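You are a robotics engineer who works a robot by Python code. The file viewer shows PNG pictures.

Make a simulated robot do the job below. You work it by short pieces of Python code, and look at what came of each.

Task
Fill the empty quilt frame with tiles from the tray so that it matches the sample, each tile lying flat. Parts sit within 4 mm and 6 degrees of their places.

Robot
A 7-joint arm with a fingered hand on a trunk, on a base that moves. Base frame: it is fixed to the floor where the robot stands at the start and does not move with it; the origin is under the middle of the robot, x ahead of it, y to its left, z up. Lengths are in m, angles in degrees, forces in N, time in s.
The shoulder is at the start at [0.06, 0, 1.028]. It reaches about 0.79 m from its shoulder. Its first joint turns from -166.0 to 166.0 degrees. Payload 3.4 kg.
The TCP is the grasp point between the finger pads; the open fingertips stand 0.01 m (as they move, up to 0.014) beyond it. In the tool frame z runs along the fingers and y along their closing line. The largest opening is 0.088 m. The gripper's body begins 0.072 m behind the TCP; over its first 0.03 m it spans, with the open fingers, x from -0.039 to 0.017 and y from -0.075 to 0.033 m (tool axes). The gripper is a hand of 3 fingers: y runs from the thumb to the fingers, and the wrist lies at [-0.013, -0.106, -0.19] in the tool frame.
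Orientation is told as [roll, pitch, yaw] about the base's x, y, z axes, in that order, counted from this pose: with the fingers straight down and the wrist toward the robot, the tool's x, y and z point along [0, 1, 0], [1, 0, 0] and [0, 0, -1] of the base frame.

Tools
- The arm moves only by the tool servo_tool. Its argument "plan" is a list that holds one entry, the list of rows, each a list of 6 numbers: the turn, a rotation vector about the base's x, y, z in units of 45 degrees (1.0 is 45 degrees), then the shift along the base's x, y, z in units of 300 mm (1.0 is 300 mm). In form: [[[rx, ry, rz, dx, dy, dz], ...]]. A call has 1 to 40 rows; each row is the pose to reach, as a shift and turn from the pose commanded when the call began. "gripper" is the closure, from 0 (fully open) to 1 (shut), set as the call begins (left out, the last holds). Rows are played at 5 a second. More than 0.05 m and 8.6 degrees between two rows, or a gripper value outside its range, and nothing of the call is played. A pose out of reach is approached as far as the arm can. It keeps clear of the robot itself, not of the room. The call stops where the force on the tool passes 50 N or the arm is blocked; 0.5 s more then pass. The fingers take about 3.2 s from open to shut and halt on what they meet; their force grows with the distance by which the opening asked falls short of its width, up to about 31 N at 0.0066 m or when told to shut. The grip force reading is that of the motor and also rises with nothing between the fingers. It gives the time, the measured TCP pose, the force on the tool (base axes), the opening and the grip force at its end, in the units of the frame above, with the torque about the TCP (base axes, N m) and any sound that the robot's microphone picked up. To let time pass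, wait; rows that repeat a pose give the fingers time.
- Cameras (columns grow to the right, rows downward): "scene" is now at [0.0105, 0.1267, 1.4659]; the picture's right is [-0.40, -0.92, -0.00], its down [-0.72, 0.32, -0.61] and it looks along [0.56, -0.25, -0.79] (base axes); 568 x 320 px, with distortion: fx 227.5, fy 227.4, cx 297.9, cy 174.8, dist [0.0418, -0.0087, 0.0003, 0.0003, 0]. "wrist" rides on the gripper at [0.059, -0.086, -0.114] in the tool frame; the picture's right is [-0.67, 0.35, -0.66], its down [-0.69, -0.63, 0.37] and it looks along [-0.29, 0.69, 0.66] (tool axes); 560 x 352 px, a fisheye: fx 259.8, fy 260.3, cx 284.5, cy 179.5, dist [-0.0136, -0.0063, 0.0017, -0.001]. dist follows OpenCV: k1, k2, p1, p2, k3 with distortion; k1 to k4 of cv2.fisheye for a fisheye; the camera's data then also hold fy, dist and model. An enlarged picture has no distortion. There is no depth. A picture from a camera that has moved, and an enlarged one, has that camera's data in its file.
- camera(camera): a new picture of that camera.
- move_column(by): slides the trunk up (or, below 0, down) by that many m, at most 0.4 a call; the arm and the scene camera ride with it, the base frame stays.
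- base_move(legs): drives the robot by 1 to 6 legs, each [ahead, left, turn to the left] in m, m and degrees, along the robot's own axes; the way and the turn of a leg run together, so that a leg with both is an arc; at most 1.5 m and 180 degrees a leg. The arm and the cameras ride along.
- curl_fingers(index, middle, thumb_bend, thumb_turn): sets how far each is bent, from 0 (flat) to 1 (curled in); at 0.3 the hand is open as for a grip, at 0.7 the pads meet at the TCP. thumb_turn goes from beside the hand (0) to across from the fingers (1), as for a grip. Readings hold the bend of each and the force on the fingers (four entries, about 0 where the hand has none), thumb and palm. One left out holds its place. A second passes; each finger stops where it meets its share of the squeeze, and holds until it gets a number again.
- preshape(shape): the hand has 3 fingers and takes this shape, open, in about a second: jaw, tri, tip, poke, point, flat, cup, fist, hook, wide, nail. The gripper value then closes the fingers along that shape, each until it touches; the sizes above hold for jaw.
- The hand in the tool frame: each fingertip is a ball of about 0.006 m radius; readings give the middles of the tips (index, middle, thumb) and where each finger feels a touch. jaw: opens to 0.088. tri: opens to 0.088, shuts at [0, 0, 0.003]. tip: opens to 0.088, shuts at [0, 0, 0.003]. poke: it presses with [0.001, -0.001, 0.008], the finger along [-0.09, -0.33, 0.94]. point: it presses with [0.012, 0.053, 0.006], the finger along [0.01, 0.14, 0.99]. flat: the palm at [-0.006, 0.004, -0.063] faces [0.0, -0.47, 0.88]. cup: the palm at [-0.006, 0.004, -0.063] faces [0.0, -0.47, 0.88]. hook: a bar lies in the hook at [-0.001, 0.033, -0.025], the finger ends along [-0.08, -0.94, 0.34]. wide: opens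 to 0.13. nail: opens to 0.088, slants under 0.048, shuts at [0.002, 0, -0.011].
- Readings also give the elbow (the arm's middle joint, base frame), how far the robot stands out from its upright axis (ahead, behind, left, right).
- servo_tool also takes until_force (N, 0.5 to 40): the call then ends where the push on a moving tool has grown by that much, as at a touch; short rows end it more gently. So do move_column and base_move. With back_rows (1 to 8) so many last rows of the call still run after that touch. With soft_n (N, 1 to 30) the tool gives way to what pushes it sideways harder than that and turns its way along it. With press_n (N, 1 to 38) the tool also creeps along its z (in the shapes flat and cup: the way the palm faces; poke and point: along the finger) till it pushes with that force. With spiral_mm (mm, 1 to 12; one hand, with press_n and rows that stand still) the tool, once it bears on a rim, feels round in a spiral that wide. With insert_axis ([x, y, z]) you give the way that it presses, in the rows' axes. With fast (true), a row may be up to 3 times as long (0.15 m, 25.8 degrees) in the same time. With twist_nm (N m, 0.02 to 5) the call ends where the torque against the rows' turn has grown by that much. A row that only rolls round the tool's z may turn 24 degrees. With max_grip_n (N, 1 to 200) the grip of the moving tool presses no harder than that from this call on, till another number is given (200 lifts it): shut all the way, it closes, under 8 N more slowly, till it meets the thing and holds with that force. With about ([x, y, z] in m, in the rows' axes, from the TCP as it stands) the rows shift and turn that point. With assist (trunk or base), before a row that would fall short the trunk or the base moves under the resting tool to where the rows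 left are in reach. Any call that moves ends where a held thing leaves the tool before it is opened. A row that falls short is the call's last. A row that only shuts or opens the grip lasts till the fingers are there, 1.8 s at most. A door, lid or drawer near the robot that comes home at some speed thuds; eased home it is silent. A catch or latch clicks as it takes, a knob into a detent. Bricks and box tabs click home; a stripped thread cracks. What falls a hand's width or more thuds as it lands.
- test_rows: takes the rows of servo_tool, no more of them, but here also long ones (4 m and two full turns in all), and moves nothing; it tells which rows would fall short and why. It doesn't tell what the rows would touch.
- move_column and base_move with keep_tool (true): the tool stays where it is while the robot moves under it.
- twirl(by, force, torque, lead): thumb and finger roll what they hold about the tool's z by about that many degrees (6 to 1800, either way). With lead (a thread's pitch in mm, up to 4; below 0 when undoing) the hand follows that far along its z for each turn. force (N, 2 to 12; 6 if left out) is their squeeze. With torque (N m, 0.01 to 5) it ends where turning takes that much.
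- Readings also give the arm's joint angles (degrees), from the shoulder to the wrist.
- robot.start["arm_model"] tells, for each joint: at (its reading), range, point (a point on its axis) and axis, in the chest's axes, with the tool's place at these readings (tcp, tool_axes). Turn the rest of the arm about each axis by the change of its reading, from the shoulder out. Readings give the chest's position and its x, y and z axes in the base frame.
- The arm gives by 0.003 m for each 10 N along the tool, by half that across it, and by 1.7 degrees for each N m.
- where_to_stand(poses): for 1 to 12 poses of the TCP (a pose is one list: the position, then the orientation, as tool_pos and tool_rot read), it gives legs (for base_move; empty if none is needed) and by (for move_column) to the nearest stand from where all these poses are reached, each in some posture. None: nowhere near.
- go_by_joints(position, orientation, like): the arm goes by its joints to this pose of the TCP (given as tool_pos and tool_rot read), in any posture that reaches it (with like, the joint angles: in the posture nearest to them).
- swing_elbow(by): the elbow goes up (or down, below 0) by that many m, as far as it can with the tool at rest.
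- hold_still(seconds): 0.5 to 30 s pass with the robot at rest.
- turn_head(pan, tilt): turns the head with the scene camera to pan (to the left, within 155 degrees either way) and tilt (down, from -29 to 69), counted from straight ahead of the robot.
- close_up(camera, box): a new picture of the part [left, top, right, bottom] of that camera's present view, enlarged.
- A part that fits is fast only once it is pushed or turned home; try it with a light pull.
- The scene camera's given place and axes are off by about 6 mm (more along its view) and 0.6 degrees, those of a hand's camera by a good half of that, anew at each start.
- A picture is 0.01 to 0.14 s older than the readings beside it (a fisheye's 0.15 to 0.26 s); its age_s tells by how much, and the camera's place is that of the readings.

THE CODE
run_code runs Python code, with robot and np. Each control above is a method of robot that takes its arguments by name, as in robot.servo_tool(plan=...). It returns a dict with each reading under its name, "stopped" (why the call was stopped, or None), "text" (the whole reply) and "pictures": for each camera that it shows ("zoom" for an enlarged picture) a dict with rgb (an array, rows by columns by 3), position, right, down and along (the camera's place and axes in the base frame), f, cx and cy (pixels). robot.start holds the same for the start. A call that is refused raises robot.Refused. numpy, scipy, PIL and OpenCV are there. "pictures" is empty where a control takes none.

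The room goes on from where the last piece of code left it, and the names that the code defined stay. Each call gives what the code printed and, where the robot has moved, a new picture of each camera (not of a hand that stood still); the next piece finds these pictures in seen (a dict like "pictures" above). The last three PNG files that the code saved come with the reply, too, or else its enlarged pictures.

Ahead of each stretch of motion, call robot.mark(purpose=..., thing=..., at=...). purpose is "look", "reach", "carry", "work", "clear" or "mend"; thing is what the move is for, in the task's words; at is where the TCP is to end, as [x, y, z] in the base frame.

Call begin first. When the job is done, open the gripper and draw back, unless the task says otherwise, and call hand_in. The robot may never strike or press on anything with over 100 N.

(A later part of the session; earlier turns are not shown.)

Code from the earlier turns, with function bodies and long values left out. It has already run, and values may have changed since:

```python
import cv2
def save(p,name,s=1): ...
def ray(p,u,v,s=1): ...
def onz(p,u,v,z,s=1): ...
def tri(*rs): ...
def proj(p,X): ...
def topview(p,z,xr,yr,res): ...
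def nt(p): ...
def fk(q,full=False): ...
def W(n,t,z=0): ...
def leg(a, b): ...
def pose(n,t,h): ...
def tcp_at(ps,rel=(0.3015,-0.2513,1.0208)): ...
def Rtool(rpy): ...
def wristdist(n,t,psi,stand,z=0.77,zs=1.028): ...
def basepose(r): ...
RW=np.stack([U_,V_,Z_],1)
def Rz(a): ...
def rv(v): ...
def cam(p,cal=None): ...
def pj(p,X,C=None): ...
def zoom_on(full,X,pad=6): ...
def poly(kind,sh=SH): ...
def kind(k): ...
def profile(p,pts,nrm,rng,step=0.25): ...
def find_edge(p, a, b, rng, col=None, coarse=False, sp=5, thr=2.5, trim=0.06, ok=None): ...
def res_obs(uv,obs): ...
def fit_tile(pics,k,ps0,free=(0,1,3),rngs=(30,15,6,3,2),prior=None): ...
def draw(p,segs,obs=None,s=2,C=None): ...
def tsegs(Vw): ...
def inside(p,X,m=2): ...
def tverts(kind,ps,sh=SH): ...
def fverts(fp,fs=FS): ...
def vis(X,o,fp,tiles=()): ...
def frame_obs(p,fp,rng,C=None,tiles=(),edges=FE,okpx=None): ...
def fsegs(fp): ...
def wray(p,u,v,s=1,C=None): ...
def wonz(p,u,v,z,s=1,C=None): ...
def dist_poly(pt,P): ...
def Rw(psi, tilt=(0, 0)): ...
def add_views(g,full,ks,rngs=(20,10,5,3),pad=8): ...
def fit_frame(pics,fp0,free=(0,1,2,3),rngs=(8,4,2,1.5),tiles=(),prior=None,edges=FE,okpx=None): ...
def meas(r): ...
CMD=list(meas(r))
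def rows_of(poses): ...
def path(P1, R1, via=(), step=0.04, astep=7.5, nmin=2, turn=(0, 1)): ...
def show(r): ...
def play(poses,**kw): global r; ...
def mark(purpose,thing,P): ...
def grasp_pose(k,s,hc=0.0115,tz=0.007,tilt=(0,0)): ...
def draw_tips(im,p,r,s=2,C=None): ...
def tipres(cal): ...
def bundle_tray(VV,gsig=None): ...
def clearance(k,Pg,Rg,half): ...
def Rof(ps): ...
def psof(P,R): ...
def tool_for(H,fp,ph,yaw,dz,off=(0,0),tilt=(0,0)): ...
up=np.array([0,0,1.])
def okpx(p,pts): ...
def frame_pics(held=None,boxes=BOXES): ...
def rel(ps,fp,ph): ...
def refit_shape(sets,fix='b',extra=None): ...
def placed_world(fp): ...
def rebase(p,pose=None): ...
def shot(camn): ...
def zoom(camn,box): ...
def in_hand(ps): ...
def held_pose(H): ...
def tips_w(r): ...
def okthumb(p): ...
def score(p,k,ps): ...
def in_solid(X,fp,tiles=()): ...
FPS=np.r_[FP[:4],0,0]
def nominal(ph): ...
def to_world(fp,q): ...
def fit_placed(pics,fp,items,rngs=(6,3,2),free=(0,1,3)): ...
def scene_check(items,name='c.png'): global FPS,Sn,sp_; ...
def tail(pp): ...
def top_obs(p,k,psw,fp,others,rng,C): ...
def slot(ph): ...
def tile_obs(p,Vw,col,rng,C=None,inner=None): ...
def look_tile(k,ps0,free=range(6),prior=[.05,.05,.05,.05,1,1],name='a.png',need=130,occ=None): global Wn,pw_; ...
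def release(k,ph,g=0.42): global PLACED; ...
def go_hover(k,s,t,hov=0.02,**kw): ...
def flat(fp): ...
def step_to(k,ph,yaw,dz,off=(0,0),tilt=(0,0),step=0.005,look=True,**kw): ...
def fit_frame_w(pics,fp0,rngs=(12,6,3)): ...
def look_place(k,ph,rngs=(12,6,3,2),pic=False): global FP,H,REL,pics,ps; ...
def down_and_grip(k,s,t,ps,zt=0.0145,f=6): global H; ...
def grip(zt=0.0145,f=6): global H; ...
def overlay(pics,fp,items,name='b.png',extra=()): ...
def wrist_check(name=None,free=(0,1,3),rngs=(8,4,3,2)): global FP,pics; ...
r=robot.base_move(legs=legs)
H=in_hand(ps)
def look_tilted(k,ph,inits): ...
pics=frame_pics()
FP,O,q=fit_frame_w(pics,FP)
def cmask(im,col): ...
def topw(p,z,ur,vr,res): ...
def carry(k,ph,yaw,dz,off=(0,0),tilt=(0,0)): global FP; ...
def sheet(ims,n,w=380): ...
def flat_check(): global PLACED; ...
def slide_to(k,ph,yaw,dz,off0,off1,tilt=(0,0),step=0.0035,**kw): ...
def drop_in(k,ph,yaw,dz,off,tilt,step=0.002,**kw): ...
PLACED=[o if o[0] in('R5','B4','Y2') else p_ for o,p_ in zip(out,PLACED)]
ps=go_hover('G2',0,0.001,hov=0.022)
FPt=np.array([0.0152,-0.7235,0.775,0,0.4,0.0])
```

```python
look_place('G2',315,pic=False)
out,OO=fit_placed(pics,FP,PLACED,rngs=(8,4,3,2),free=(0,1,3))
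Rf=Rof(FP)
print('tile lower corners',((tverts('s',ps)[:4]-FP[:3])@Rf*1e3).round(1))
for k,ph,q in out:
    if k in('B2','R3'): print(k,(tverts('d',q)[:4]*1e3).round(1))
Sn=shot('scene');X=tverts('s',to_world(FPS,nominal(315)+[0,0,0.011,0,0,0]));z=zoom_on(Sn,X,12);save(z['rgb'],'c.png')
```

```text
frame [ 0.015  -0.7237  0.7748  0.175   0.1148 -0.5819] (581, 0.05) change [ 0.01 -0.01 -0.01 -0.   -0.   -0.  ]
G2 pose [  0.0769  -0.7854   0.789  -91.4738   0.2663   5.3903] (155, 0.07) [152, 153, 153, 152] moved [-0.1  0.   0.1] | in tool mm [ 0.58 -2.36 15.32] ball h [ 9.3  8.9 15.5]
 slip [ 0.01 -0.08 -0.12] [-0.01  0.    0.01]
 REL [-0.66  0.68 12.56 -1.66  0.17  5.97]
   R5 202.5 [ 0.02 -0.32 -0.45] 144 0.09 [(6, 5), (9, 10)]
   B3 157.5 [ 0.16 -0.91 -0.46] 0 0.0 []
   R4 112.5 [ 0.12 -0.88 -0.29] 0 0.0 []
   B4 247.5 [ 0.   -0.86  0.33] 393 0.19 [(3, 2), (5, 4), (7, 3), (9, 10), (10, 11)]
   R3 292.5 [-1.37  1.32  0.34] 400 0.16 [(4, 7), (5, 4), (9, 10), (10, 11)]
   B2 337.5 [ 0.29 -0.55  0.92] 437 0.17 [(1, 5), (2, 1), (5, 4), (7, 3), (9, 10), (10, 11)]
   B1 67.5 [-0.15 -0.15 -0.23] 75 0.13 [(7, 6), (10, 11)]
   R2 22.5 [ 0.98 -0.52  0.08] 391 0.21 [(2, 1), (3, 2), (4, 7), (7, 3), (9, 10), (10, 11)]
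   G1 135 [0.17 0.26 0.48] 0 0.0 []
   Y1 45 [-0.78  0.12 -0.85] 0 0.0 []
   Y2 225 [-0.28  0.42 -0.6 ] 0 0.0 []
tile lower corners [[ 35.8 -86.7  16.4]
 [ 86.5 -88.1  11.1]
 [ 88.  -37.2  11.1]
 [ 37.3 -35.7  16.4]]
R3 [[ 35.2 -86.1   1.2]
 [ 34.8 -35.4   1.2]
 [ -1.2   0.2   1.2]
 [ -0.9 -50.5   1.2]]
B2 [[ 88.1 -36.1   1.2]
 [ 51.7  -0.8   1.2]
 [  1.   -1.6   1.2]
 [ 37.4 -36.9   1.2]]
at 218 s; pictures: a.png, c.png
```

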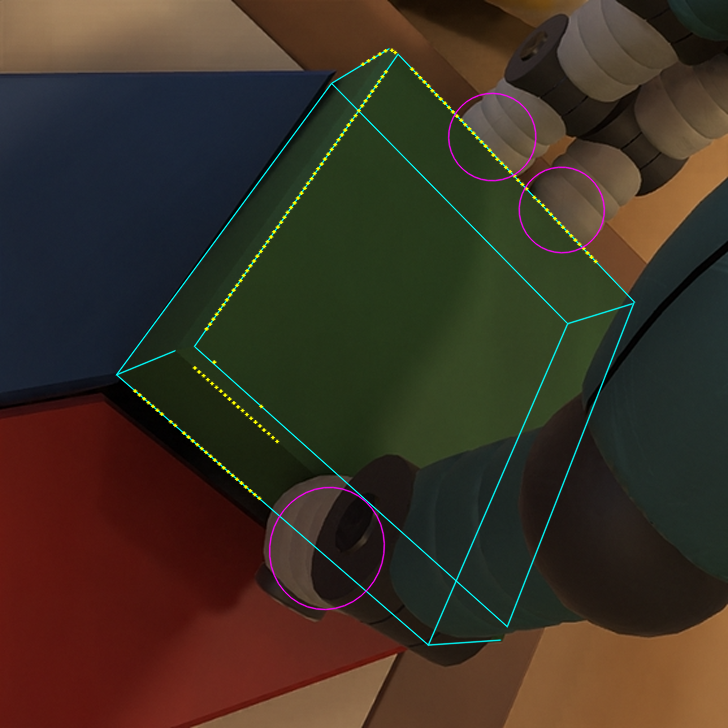

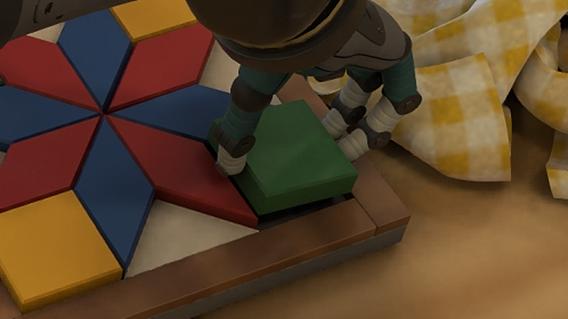

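```python
PLACED=[o if o[0] in('B2',) else p_ for o,p_ in zip(out,PLACED)]
drop_in('G2',315,-90.2,0.0068,(-0.0007,0.0001),(0,6),until_force=3.5)
print('tile lower corners',((tverts('s',ps)[:4]-FP[:3])@Rof(FP)*1e3).round(1))
```

```text
step mm [ 0.04 -0.45 -5.76] deg [-0.03  0.02  1.46]
t 219.3 stop None P [ 0.0794 -0.789   0.7998] err mm [-1.6 -2.6  1.5] deg [ 0.06  0.39 -0.27] F [-0.1 -0.4  0.6] w 0.0481 gf 6.1
  tips [[0.0057, 0.0267, 0.0028], [-0.0094, 0.0267, 0.0032], [-0.0002, -0.033, 0.0034]] ff [3.6, 2.3, 0.0, 0.1, 5.8, 0.0] q [-19.5, 65.4, -65.3, 98.3, 49.3, 36.7, 32.0] chest z 1.0289
   {'touch': [[0.0046, 0.023, 0.0031], [-0.0091, 0.023, 0.0025], [-0.0002, -0.0274, 0.0031]], "joints allow a turn about the tool's z of": [80.0, -170.0]}
 frame [ 0.0158 -0.7233  0.7745  0.2392  0.0494 -0.5246] (582, 0.06) change [ 0.88  0.39 -0.31  0.06 -0.07  0.06]
G2 pose [  0.0767  -0.7862   0.7837 -89.2478   0.6321   5.5552] (128, 0.08) [126, 127, 126, 125] moved [-0.3 -0.2  0.4] | in tool mm [ 0.35 -2.7  14.93] ball h [ 8.8  8.5 14.8]
 slip [-0.23 -0.34 -0.39] [ 0.12  0.53 -0.81]
 REL [-1.94 -0.6   7.54  0.51  0.61  6.08]
tile lower corners [[ 35.5 -88.9  11.1]
 [ 86.2 -88.4   5.7]
 [ 85.8 -37.4   6.3]
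 [ 35.1 -37.9  11.7]]
at 219 s; pictures: scene, wrist, a.png
```

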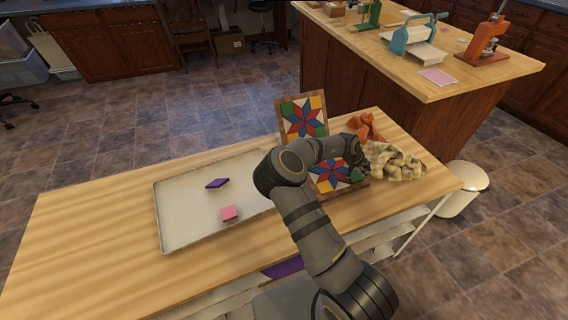

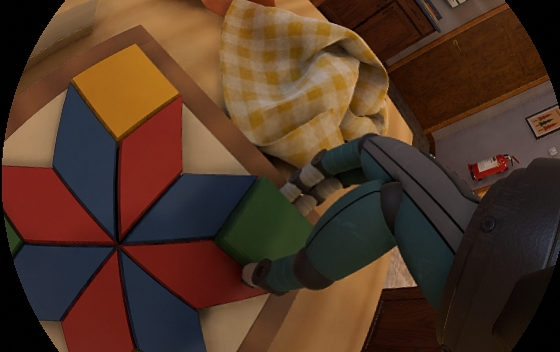

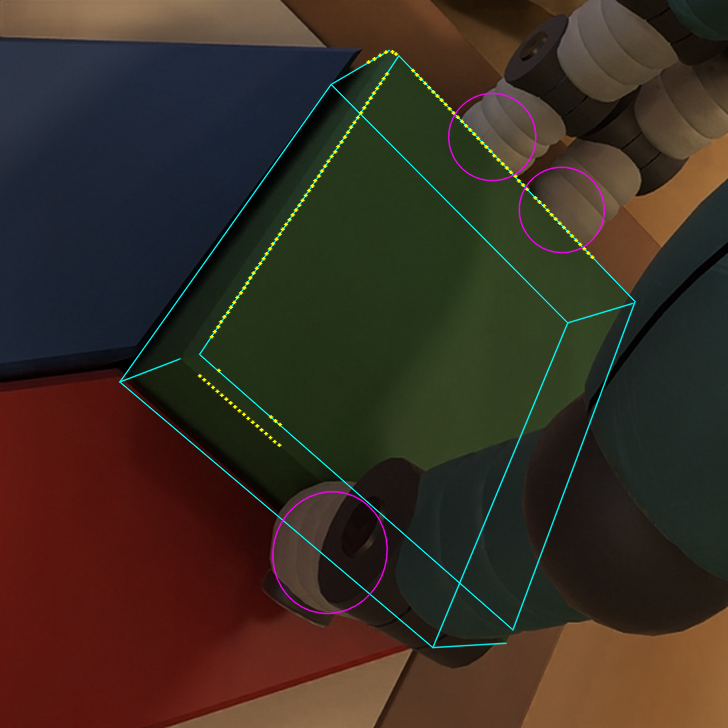

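```python
Sn=shot('scene');X=tverts('s',to_world(FPS,nominal(315)+[0,-0.01,0.003,0,0,0]));z=zoom_on(Sn,X,4)
q=nominal(315)+[REL[0]*1e-3,REL[1]*1e-3,REL[2]*1e-3,REL[3],REL[4],REL[5]]
im=np.clip(z['rgb']*1.7,0,255).astype(np.uint8)
save(cv2.resize(im,None,fx=2.4,fy=2.4,interpolation=cv2.INTER_CUBIC),'c.png')
```

```text
at 219 s; pictures: c.png
```

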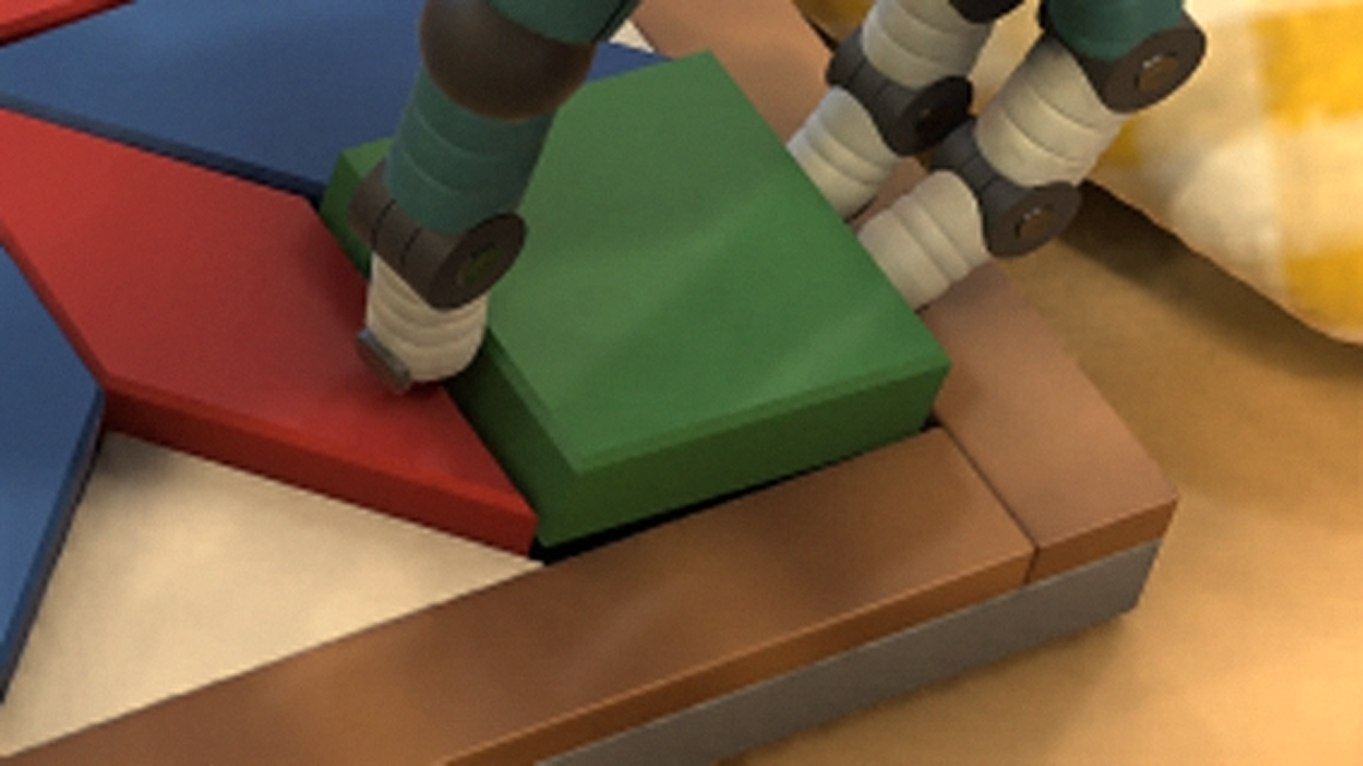

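```python
release('G2',315,0.29)
d,out=flat_check()
Sn=shot('scene');X=tverts('s',to_world(FPS,nominal(315)+[0,-0.01,0.003,0,0,0]));z=zoom_on(Sn,X,4)
save(cv2.resize(np.clip(z['rgb']*1.7,0,255).astype(np.uint8),None,fx=2,fy=2,interpolation=cv2.INTER_CUBIC),'c.png')
```

```text
t 220.6 stop None P [ 0.0793 -0.789   0.7999] err mm [-1.7 -2.5  1.6] deg [ 0.06  0.39 -0.17] F [0.  0.  0.4] w 0.0645 gf 0.0
  tips [[0.0053, 0.0371, 0.0032], [-0.0107, 0.037, 0.0037], [-0.0004, -0.0378, 0.0034]] ff [0.1, 0.0, 0.0, 0.1, 0.0, 0.1] q [-19.6, 65.3, -65.3, 98.3, 49.2, 36.7, 32.0] chest z 1.0289
   {'mean force': [0.08, 0.34, -0.18], "joints allow a turn about the tool's z of": [80.0, -170.0]}
 frame [ 0.0159 -0.7233  0.7743  0.2273  0.0388 -0.525 ] (580, 0.06) change [ 0.06  0.01 -0.17 -0.01 -0.01 -0.  ]
   R5 202.5 [-0.48 -0.73 -0.4 ] 162 0.13 [(6, 5), (9, 10)]
   B3 157.5 [ 0.16 -0.91 -0.46] 0 0.0 []
   R4 112.5 [ 0.12 -0.88 -0.29] 0 0.0 []
   B4 247.5 [-0.43 -0.79  0.09] 388 0.16 [(3, 2), (5, 4), (7, 3), (9, 10), (10, 11)]
   R3 292.5 [-1.17  0.72  0.13] 397 0.1 [(4, 7), (6, 5), (9, 10), (10, 11)]
   B2 337.5 [ 0.1  -0.17  0.74] 731 0.28 [(4, 7), (5, 4), (6, 5), (7, 3), (9, 10), (10, 11)]
   B1 67.5 [-0.21 -0.14 -0.2 ] 55 0.06 [(7, 6), (10, 11)]
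   R2 22.5 [ 1.   -0.48  0.06] 344 0.11 [(2, 1), (3, 2), (4, 7), (7, 3), (9, 10), (10, 11)]
   G1 135 [0.17 0.26 0.48] 0 0.0 []
   Y1 45 [-0.78  0.12 -0.85] 0 0.0 []
   Y2 225 [-0.28  0.42 -0.6 ] 0 0.0 []
   G2 315 [-1.42  0.45  1.13] 335 0.25 [(9, 8), (9, 10), (10, 11)]
FREE FIT G2 [-1.01  0.28 -0.66  1.15  0.02 -0.11]
at 221 s; pictures: scene, wrist, b.png, c.png
```

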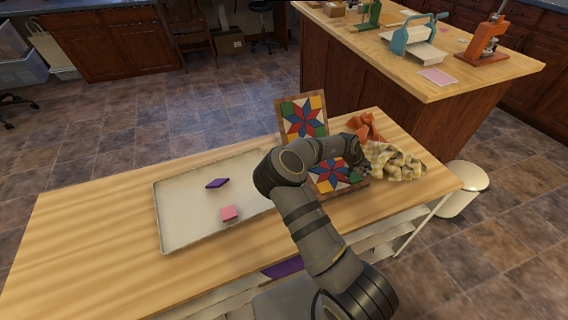

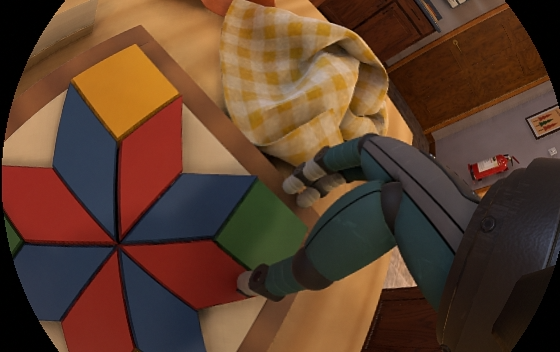

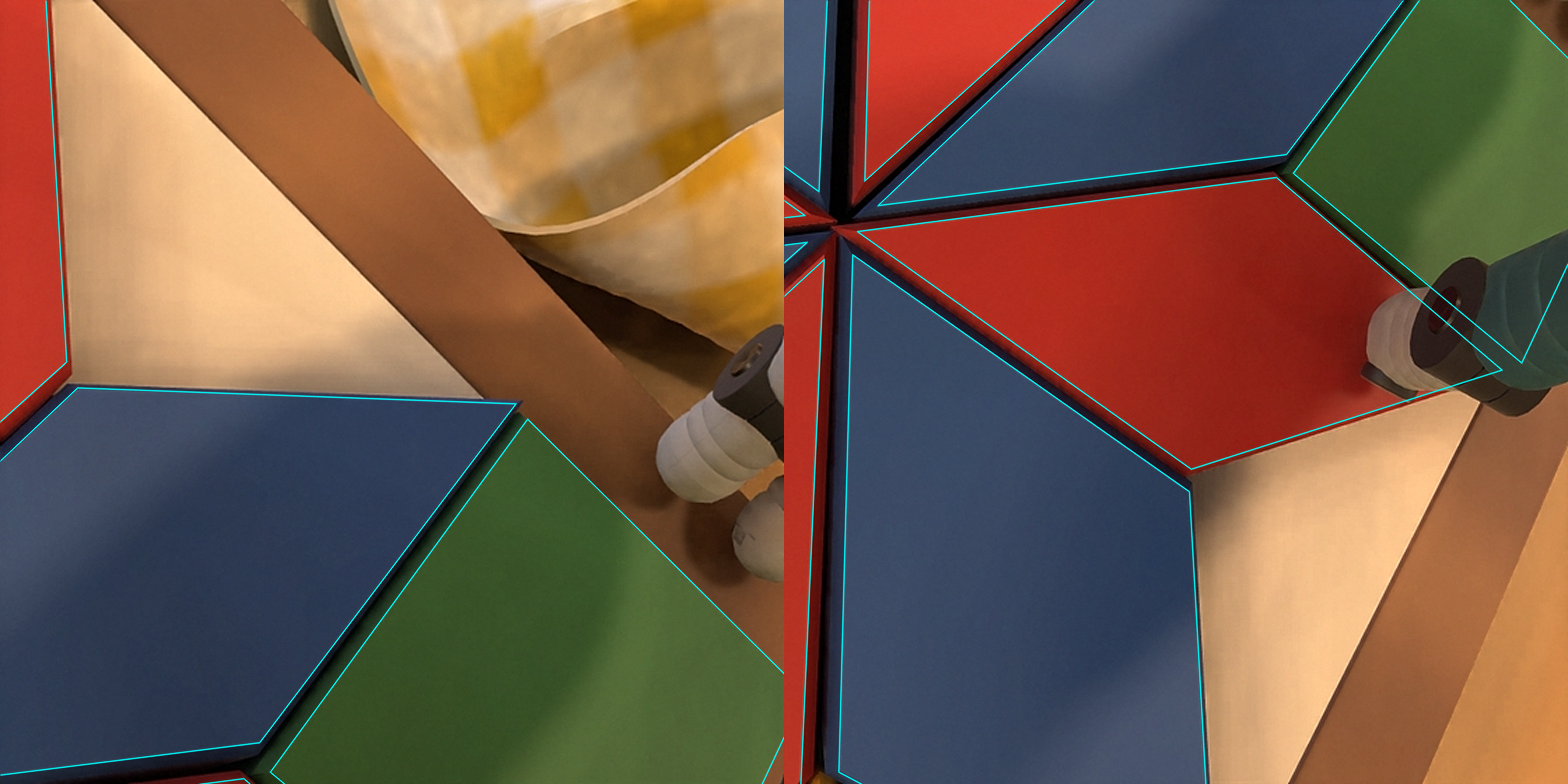

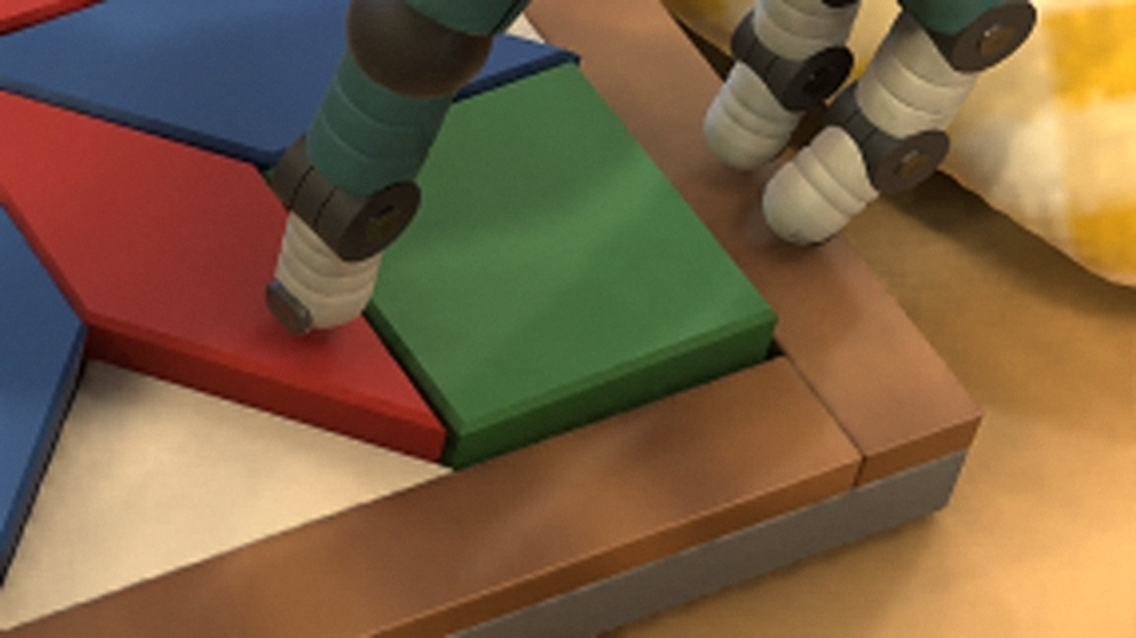

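```python
import io,contextlib
with contextlib.redirect_stdout(io.StringIO()): o6,OO=fit_placed(pics,FP,out,rngs=(4,3,2),free=range(6))
for k,ph,q in o6: print(k,((q-nominal(ph))*[1e3,1e3,1e3,1,1,1]).round(2))
Sn=shot('scene');C=cam(Sn)
print('frame px',pj(Sn,np.array([FP[:3]+[a,b,0] for a in(-.108,.108) for b in(-.108,.108)]),C).round())
print('chest',RW.T@np.array(r['chest position']),'elbow',RW.T@np.array(r['elbow']))
for P,psi in(([0.16,-0.80,0.92],-30),([0.12,-0.82,0.92],-20),([0.18,-0.82,0.92],-60),([0.2,-0.84,0.92],-90)):
    P=np.array(P);R=Rw(psi);pts=np.array([P,P+R@[0.059,-0.086,-0.114],P+R@[-0.013,-0.106,-0.19]])
    pp=path(P,R,via=[CMD[0]+0.05*up,CMD[0]+0.1*up],turn=(0.15,1))
    print(P,psi,pj(Sn,pts,C).round().tolist(),len(pp),robot.test_rows(plan=[rows_of(pp)])['text'][:60])
```

```text
R5 [-0.16 -0.94  0.33 -0.46 -2.64  0.45]
B3 [ 0.16 -0.91  0.   -0.46  0.    0.  ]
R4 [ 0.12 -0.88  0.   -0.29  0.    0.  ]
B4 [-0.44 -0.79 -0.23  0.14  0.03  0.17]
R3 [-1.23  0.74 -0.26  0.06  0.11  0.19]
B2 [ 0.22 -0.22 -0.29  0.73 -0.04 -0.02]
B1 [ 0.1  -0.41  0.06 -0.23 -1.02 -1.19]
R2 [ 1.5  -0.9  -1.42 -0.16 -1.48 -1.01]
G1 [0.17 0.26 0.   0.48 0.   0.  ]
Y1 [-0.78  0.12  0.   -0.85  0.    0.  ]
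Y2 [-0.28  0.42  0.   -0.6   0.    0.  ]
G2 [-1.01  0.28 -0.66  1.15  0.02 -0.11]
frame px [[320. 203.]
 [297. 162.]
 [370. 184.]
 [342. 148.]]
chest [-0.2081 -1.2366  1.0289] elbow [-0.2592 -0.9413  1.1241]
[ 0.16 -0.8   0.92] -30 [[384.0, 149.0], [378.0, 138.0], [417.0, 123.0]] 12 every row is in reach
fingertips at the last pose, as now be
[ 0.12 -0.82  0.92] -20 [[378.0, 156.0], [376.0, 149.0], [417.0, 131.0]] 14 every row is in reach
fingertips at the last pose, as now be
[ 0.18 -0.82  0.92] -60 [[393.0, 151.0], [374.0, 131.0], [405.0, 122.0]] 7 every row is in reach
fingertips at the last pose, as now be
[ 0.2  -0.84  0.92] -90 [[401.0, 153.0], [379.0, 122.0], [397.0, 115.0]] 8 every row is in reach
fingertips at the last pose, as now be
at 221 s; pictures: scene, wrist
```

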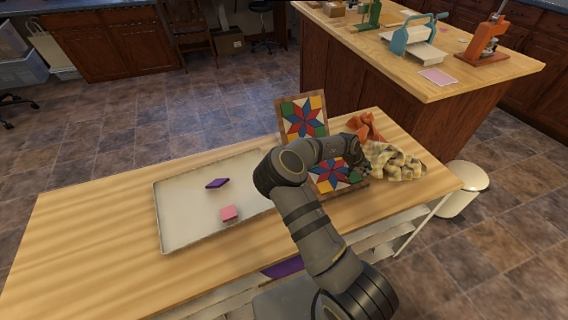

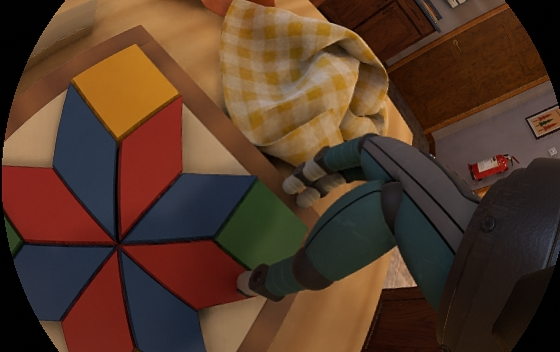

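```python
PLACED=[o if o[0] in('B2','R3','G2') else p_ for o,p_ in zip(out,PLACED)]
P=np.array([-0.16,-0.83,0.91]);R=Rw(-75)
pp=path(P,R,via=[CMD[0]+0.06*up,CMD[0]+0.11*up],turn=(0.15,1))
tx=robot.test_rows(plan=[rows_of(pp)])['text'];print(len(pp),tx,pj(Sn,P[None],C));assert tx.startswith('every row is in reach')
mark('clear','quilt frame',P);play(pp,gripper=0.0)
o_=scene_check(PLACED)
z=robot.close_up(camera='scene',box=[225,85,425,210])['pictures']['zoom'];save(cv2.resize(z['rgb'],None,fx=2,fy=2,interpolation=cv2.INTER_CUBIC),'a.png')
```

```text
10 every row is in reach
fingertips at the last pose, as now bent (base frame): [[0.801, 0.204, 0.908], [0.813, 0.214, 0.908], [0.852, 0.148, 0.908]] [[302.6246 185.2171]]
t 223.0 stop None P [-0.1607 -0.8345  0.9123] err mm [-0.7 -4.5  2.3] deg [-0.1   0.39 -0.4 ] F [ 0.   0.1 -0.5] w 0.0863 gf 0.0
  tips [[0.0052, 0.0506, 0.0016], [-0.0101, 0.0492, 0.0041], [-0.0008, -0.0503, 0.0005]] ff [0.0, 0.0, 0.1, 0.0, 0.1, 0.1] q [-86.5, 62.3, -96.3, 127.6, 37.6, 49.8, 47.1] chest z 1.0271
   {"joints allow a turn about the tool's z of": [140.0, -60.0]}
scene frame [ 0.0124 -0.7245  0.7786 -0.0354  0.      0.    ] (384, 0.24) 1451.4
   R5 202.5 [-0.51 -0.02 -0.25] 27 0.04 [(11, 10)]
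   B3 157.5 [-0.01 -0.66 -0.7 ] 32 0.05 [(8, 11), (11, 10)]
   R4 112.5 [ 0.15 -0.84 -0.26] 24 0.05 [(8, 11)]
   B4 247.5 [-0.76 -1.09  0.36] 55 0.08 [(1, 0), (5, 1), (6, 5), (7, 6)]
   R3 292.5 [-1.65  0.96 -0.05] 52 0.03 [(5, 4), (10, 9)]
   B2 337.5 [-0.35  0.2   0.78] 49 0.05 [(9, 8), (10, 9)]
   B1 67.5 [-0.17  0.82 -0.08] 34 0.07 [(4, 7), (5, 4)]
   R2 22.5 [ 1.06 -0.01  0.04] 43 0.13 [(6, 5), (9, 8)]
   G1 135 [0.2  0.04 0.42] 47 0.04 [(5, 4), (10, 9)]
   Y1 45 [-0.82  0.24 -0.88] 42 0.03 [(9, 8), (10, 9)]
   Y2 225 [-0.3   0.39 -0.31] 57 0.03 [(5, 4), (10, 9)]
   G2 315 [-1.64  0.68  1.14] 52 0.05 [(4, 0), (9, 8), (10, 9)]
at 223 s; pictures: scene, wrist, c.png, a.png
```

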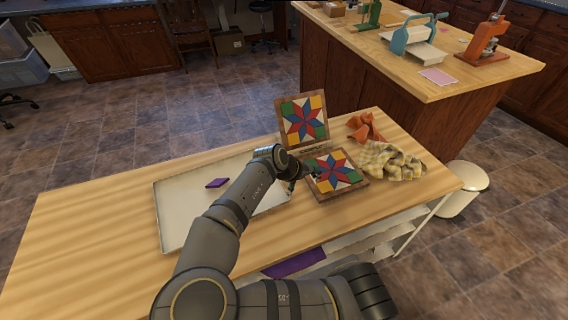

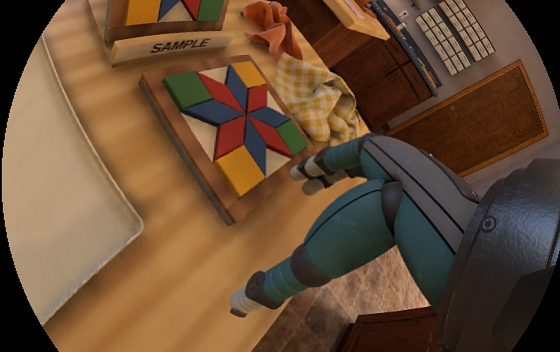

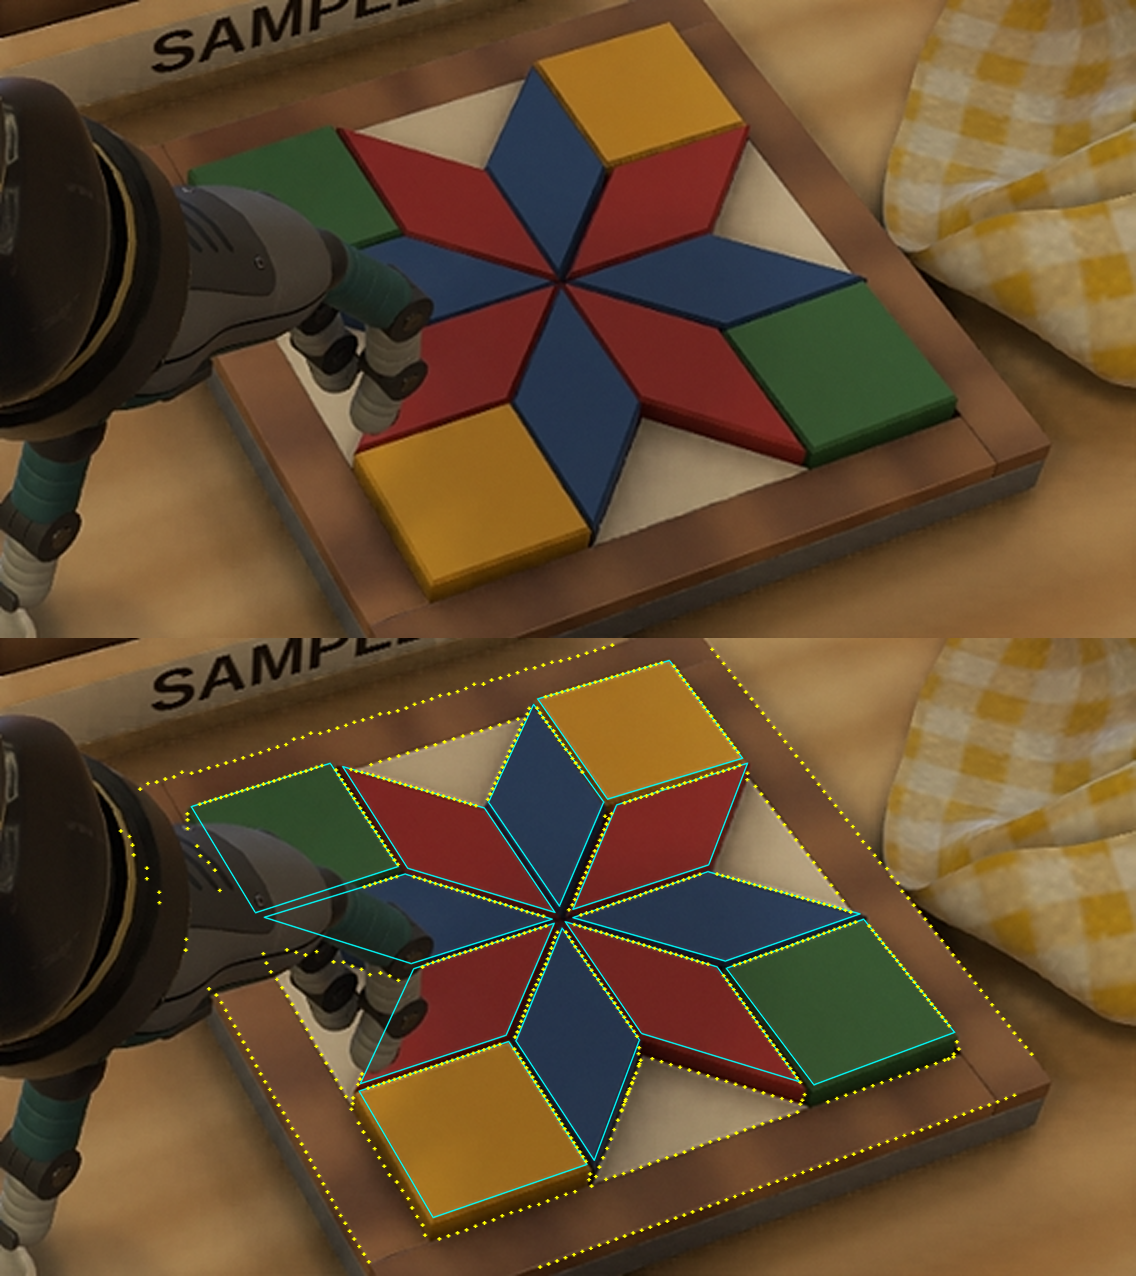

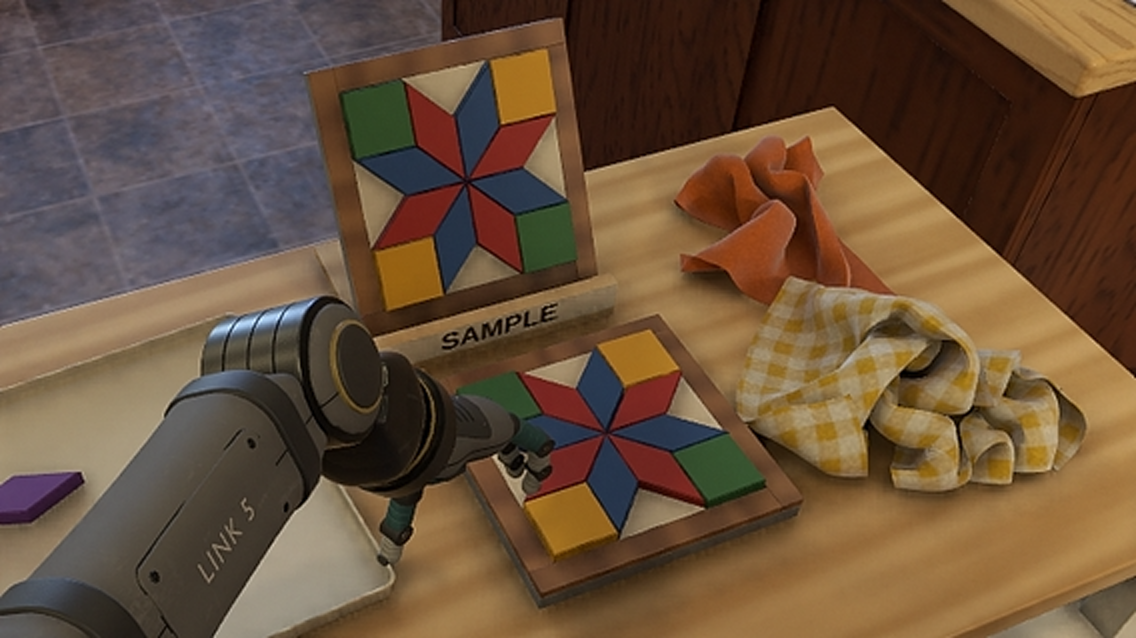

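```python
z=robot.close_up(camera='wrist',box=[110,45,360,205])['pictures']['zoom'];save(cv2.resize(np.clip(z['rgb']*1.4,0,255).astype(np.uint8),None,fx=2.3,fy=2.3,interpolation=cv2.INTER_CUBIC),'a.png')
```

```text
at 223 s; pictures: a.png
```

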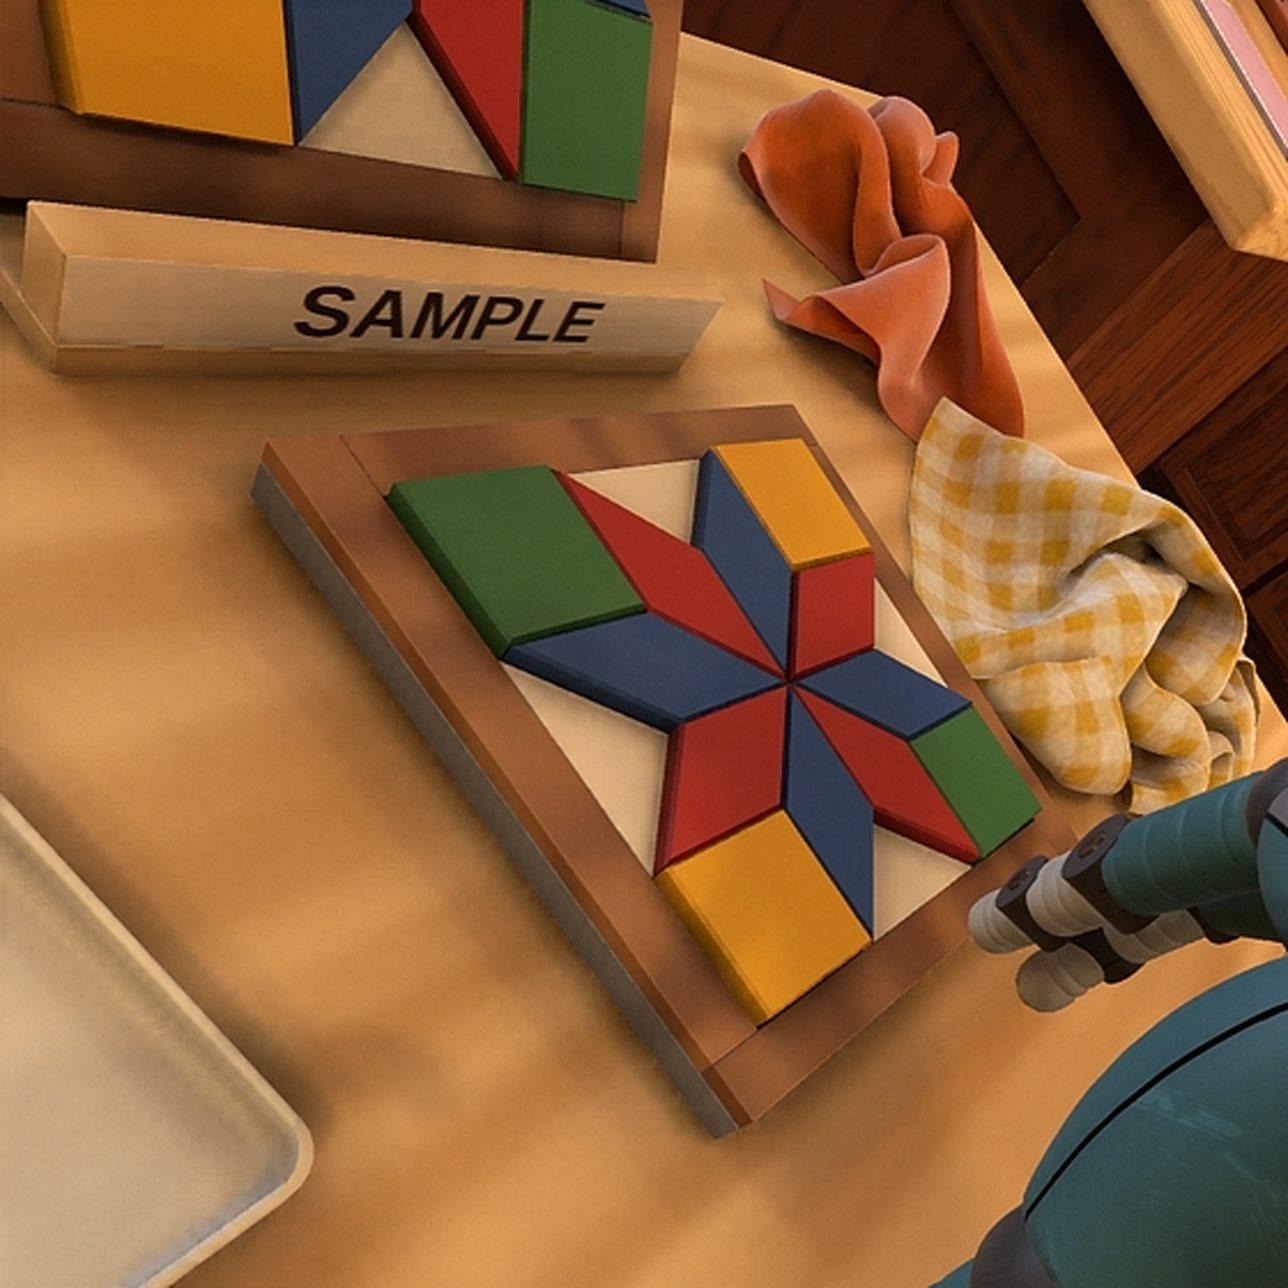

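Request:
hand_in()

```text
Handed in.
```

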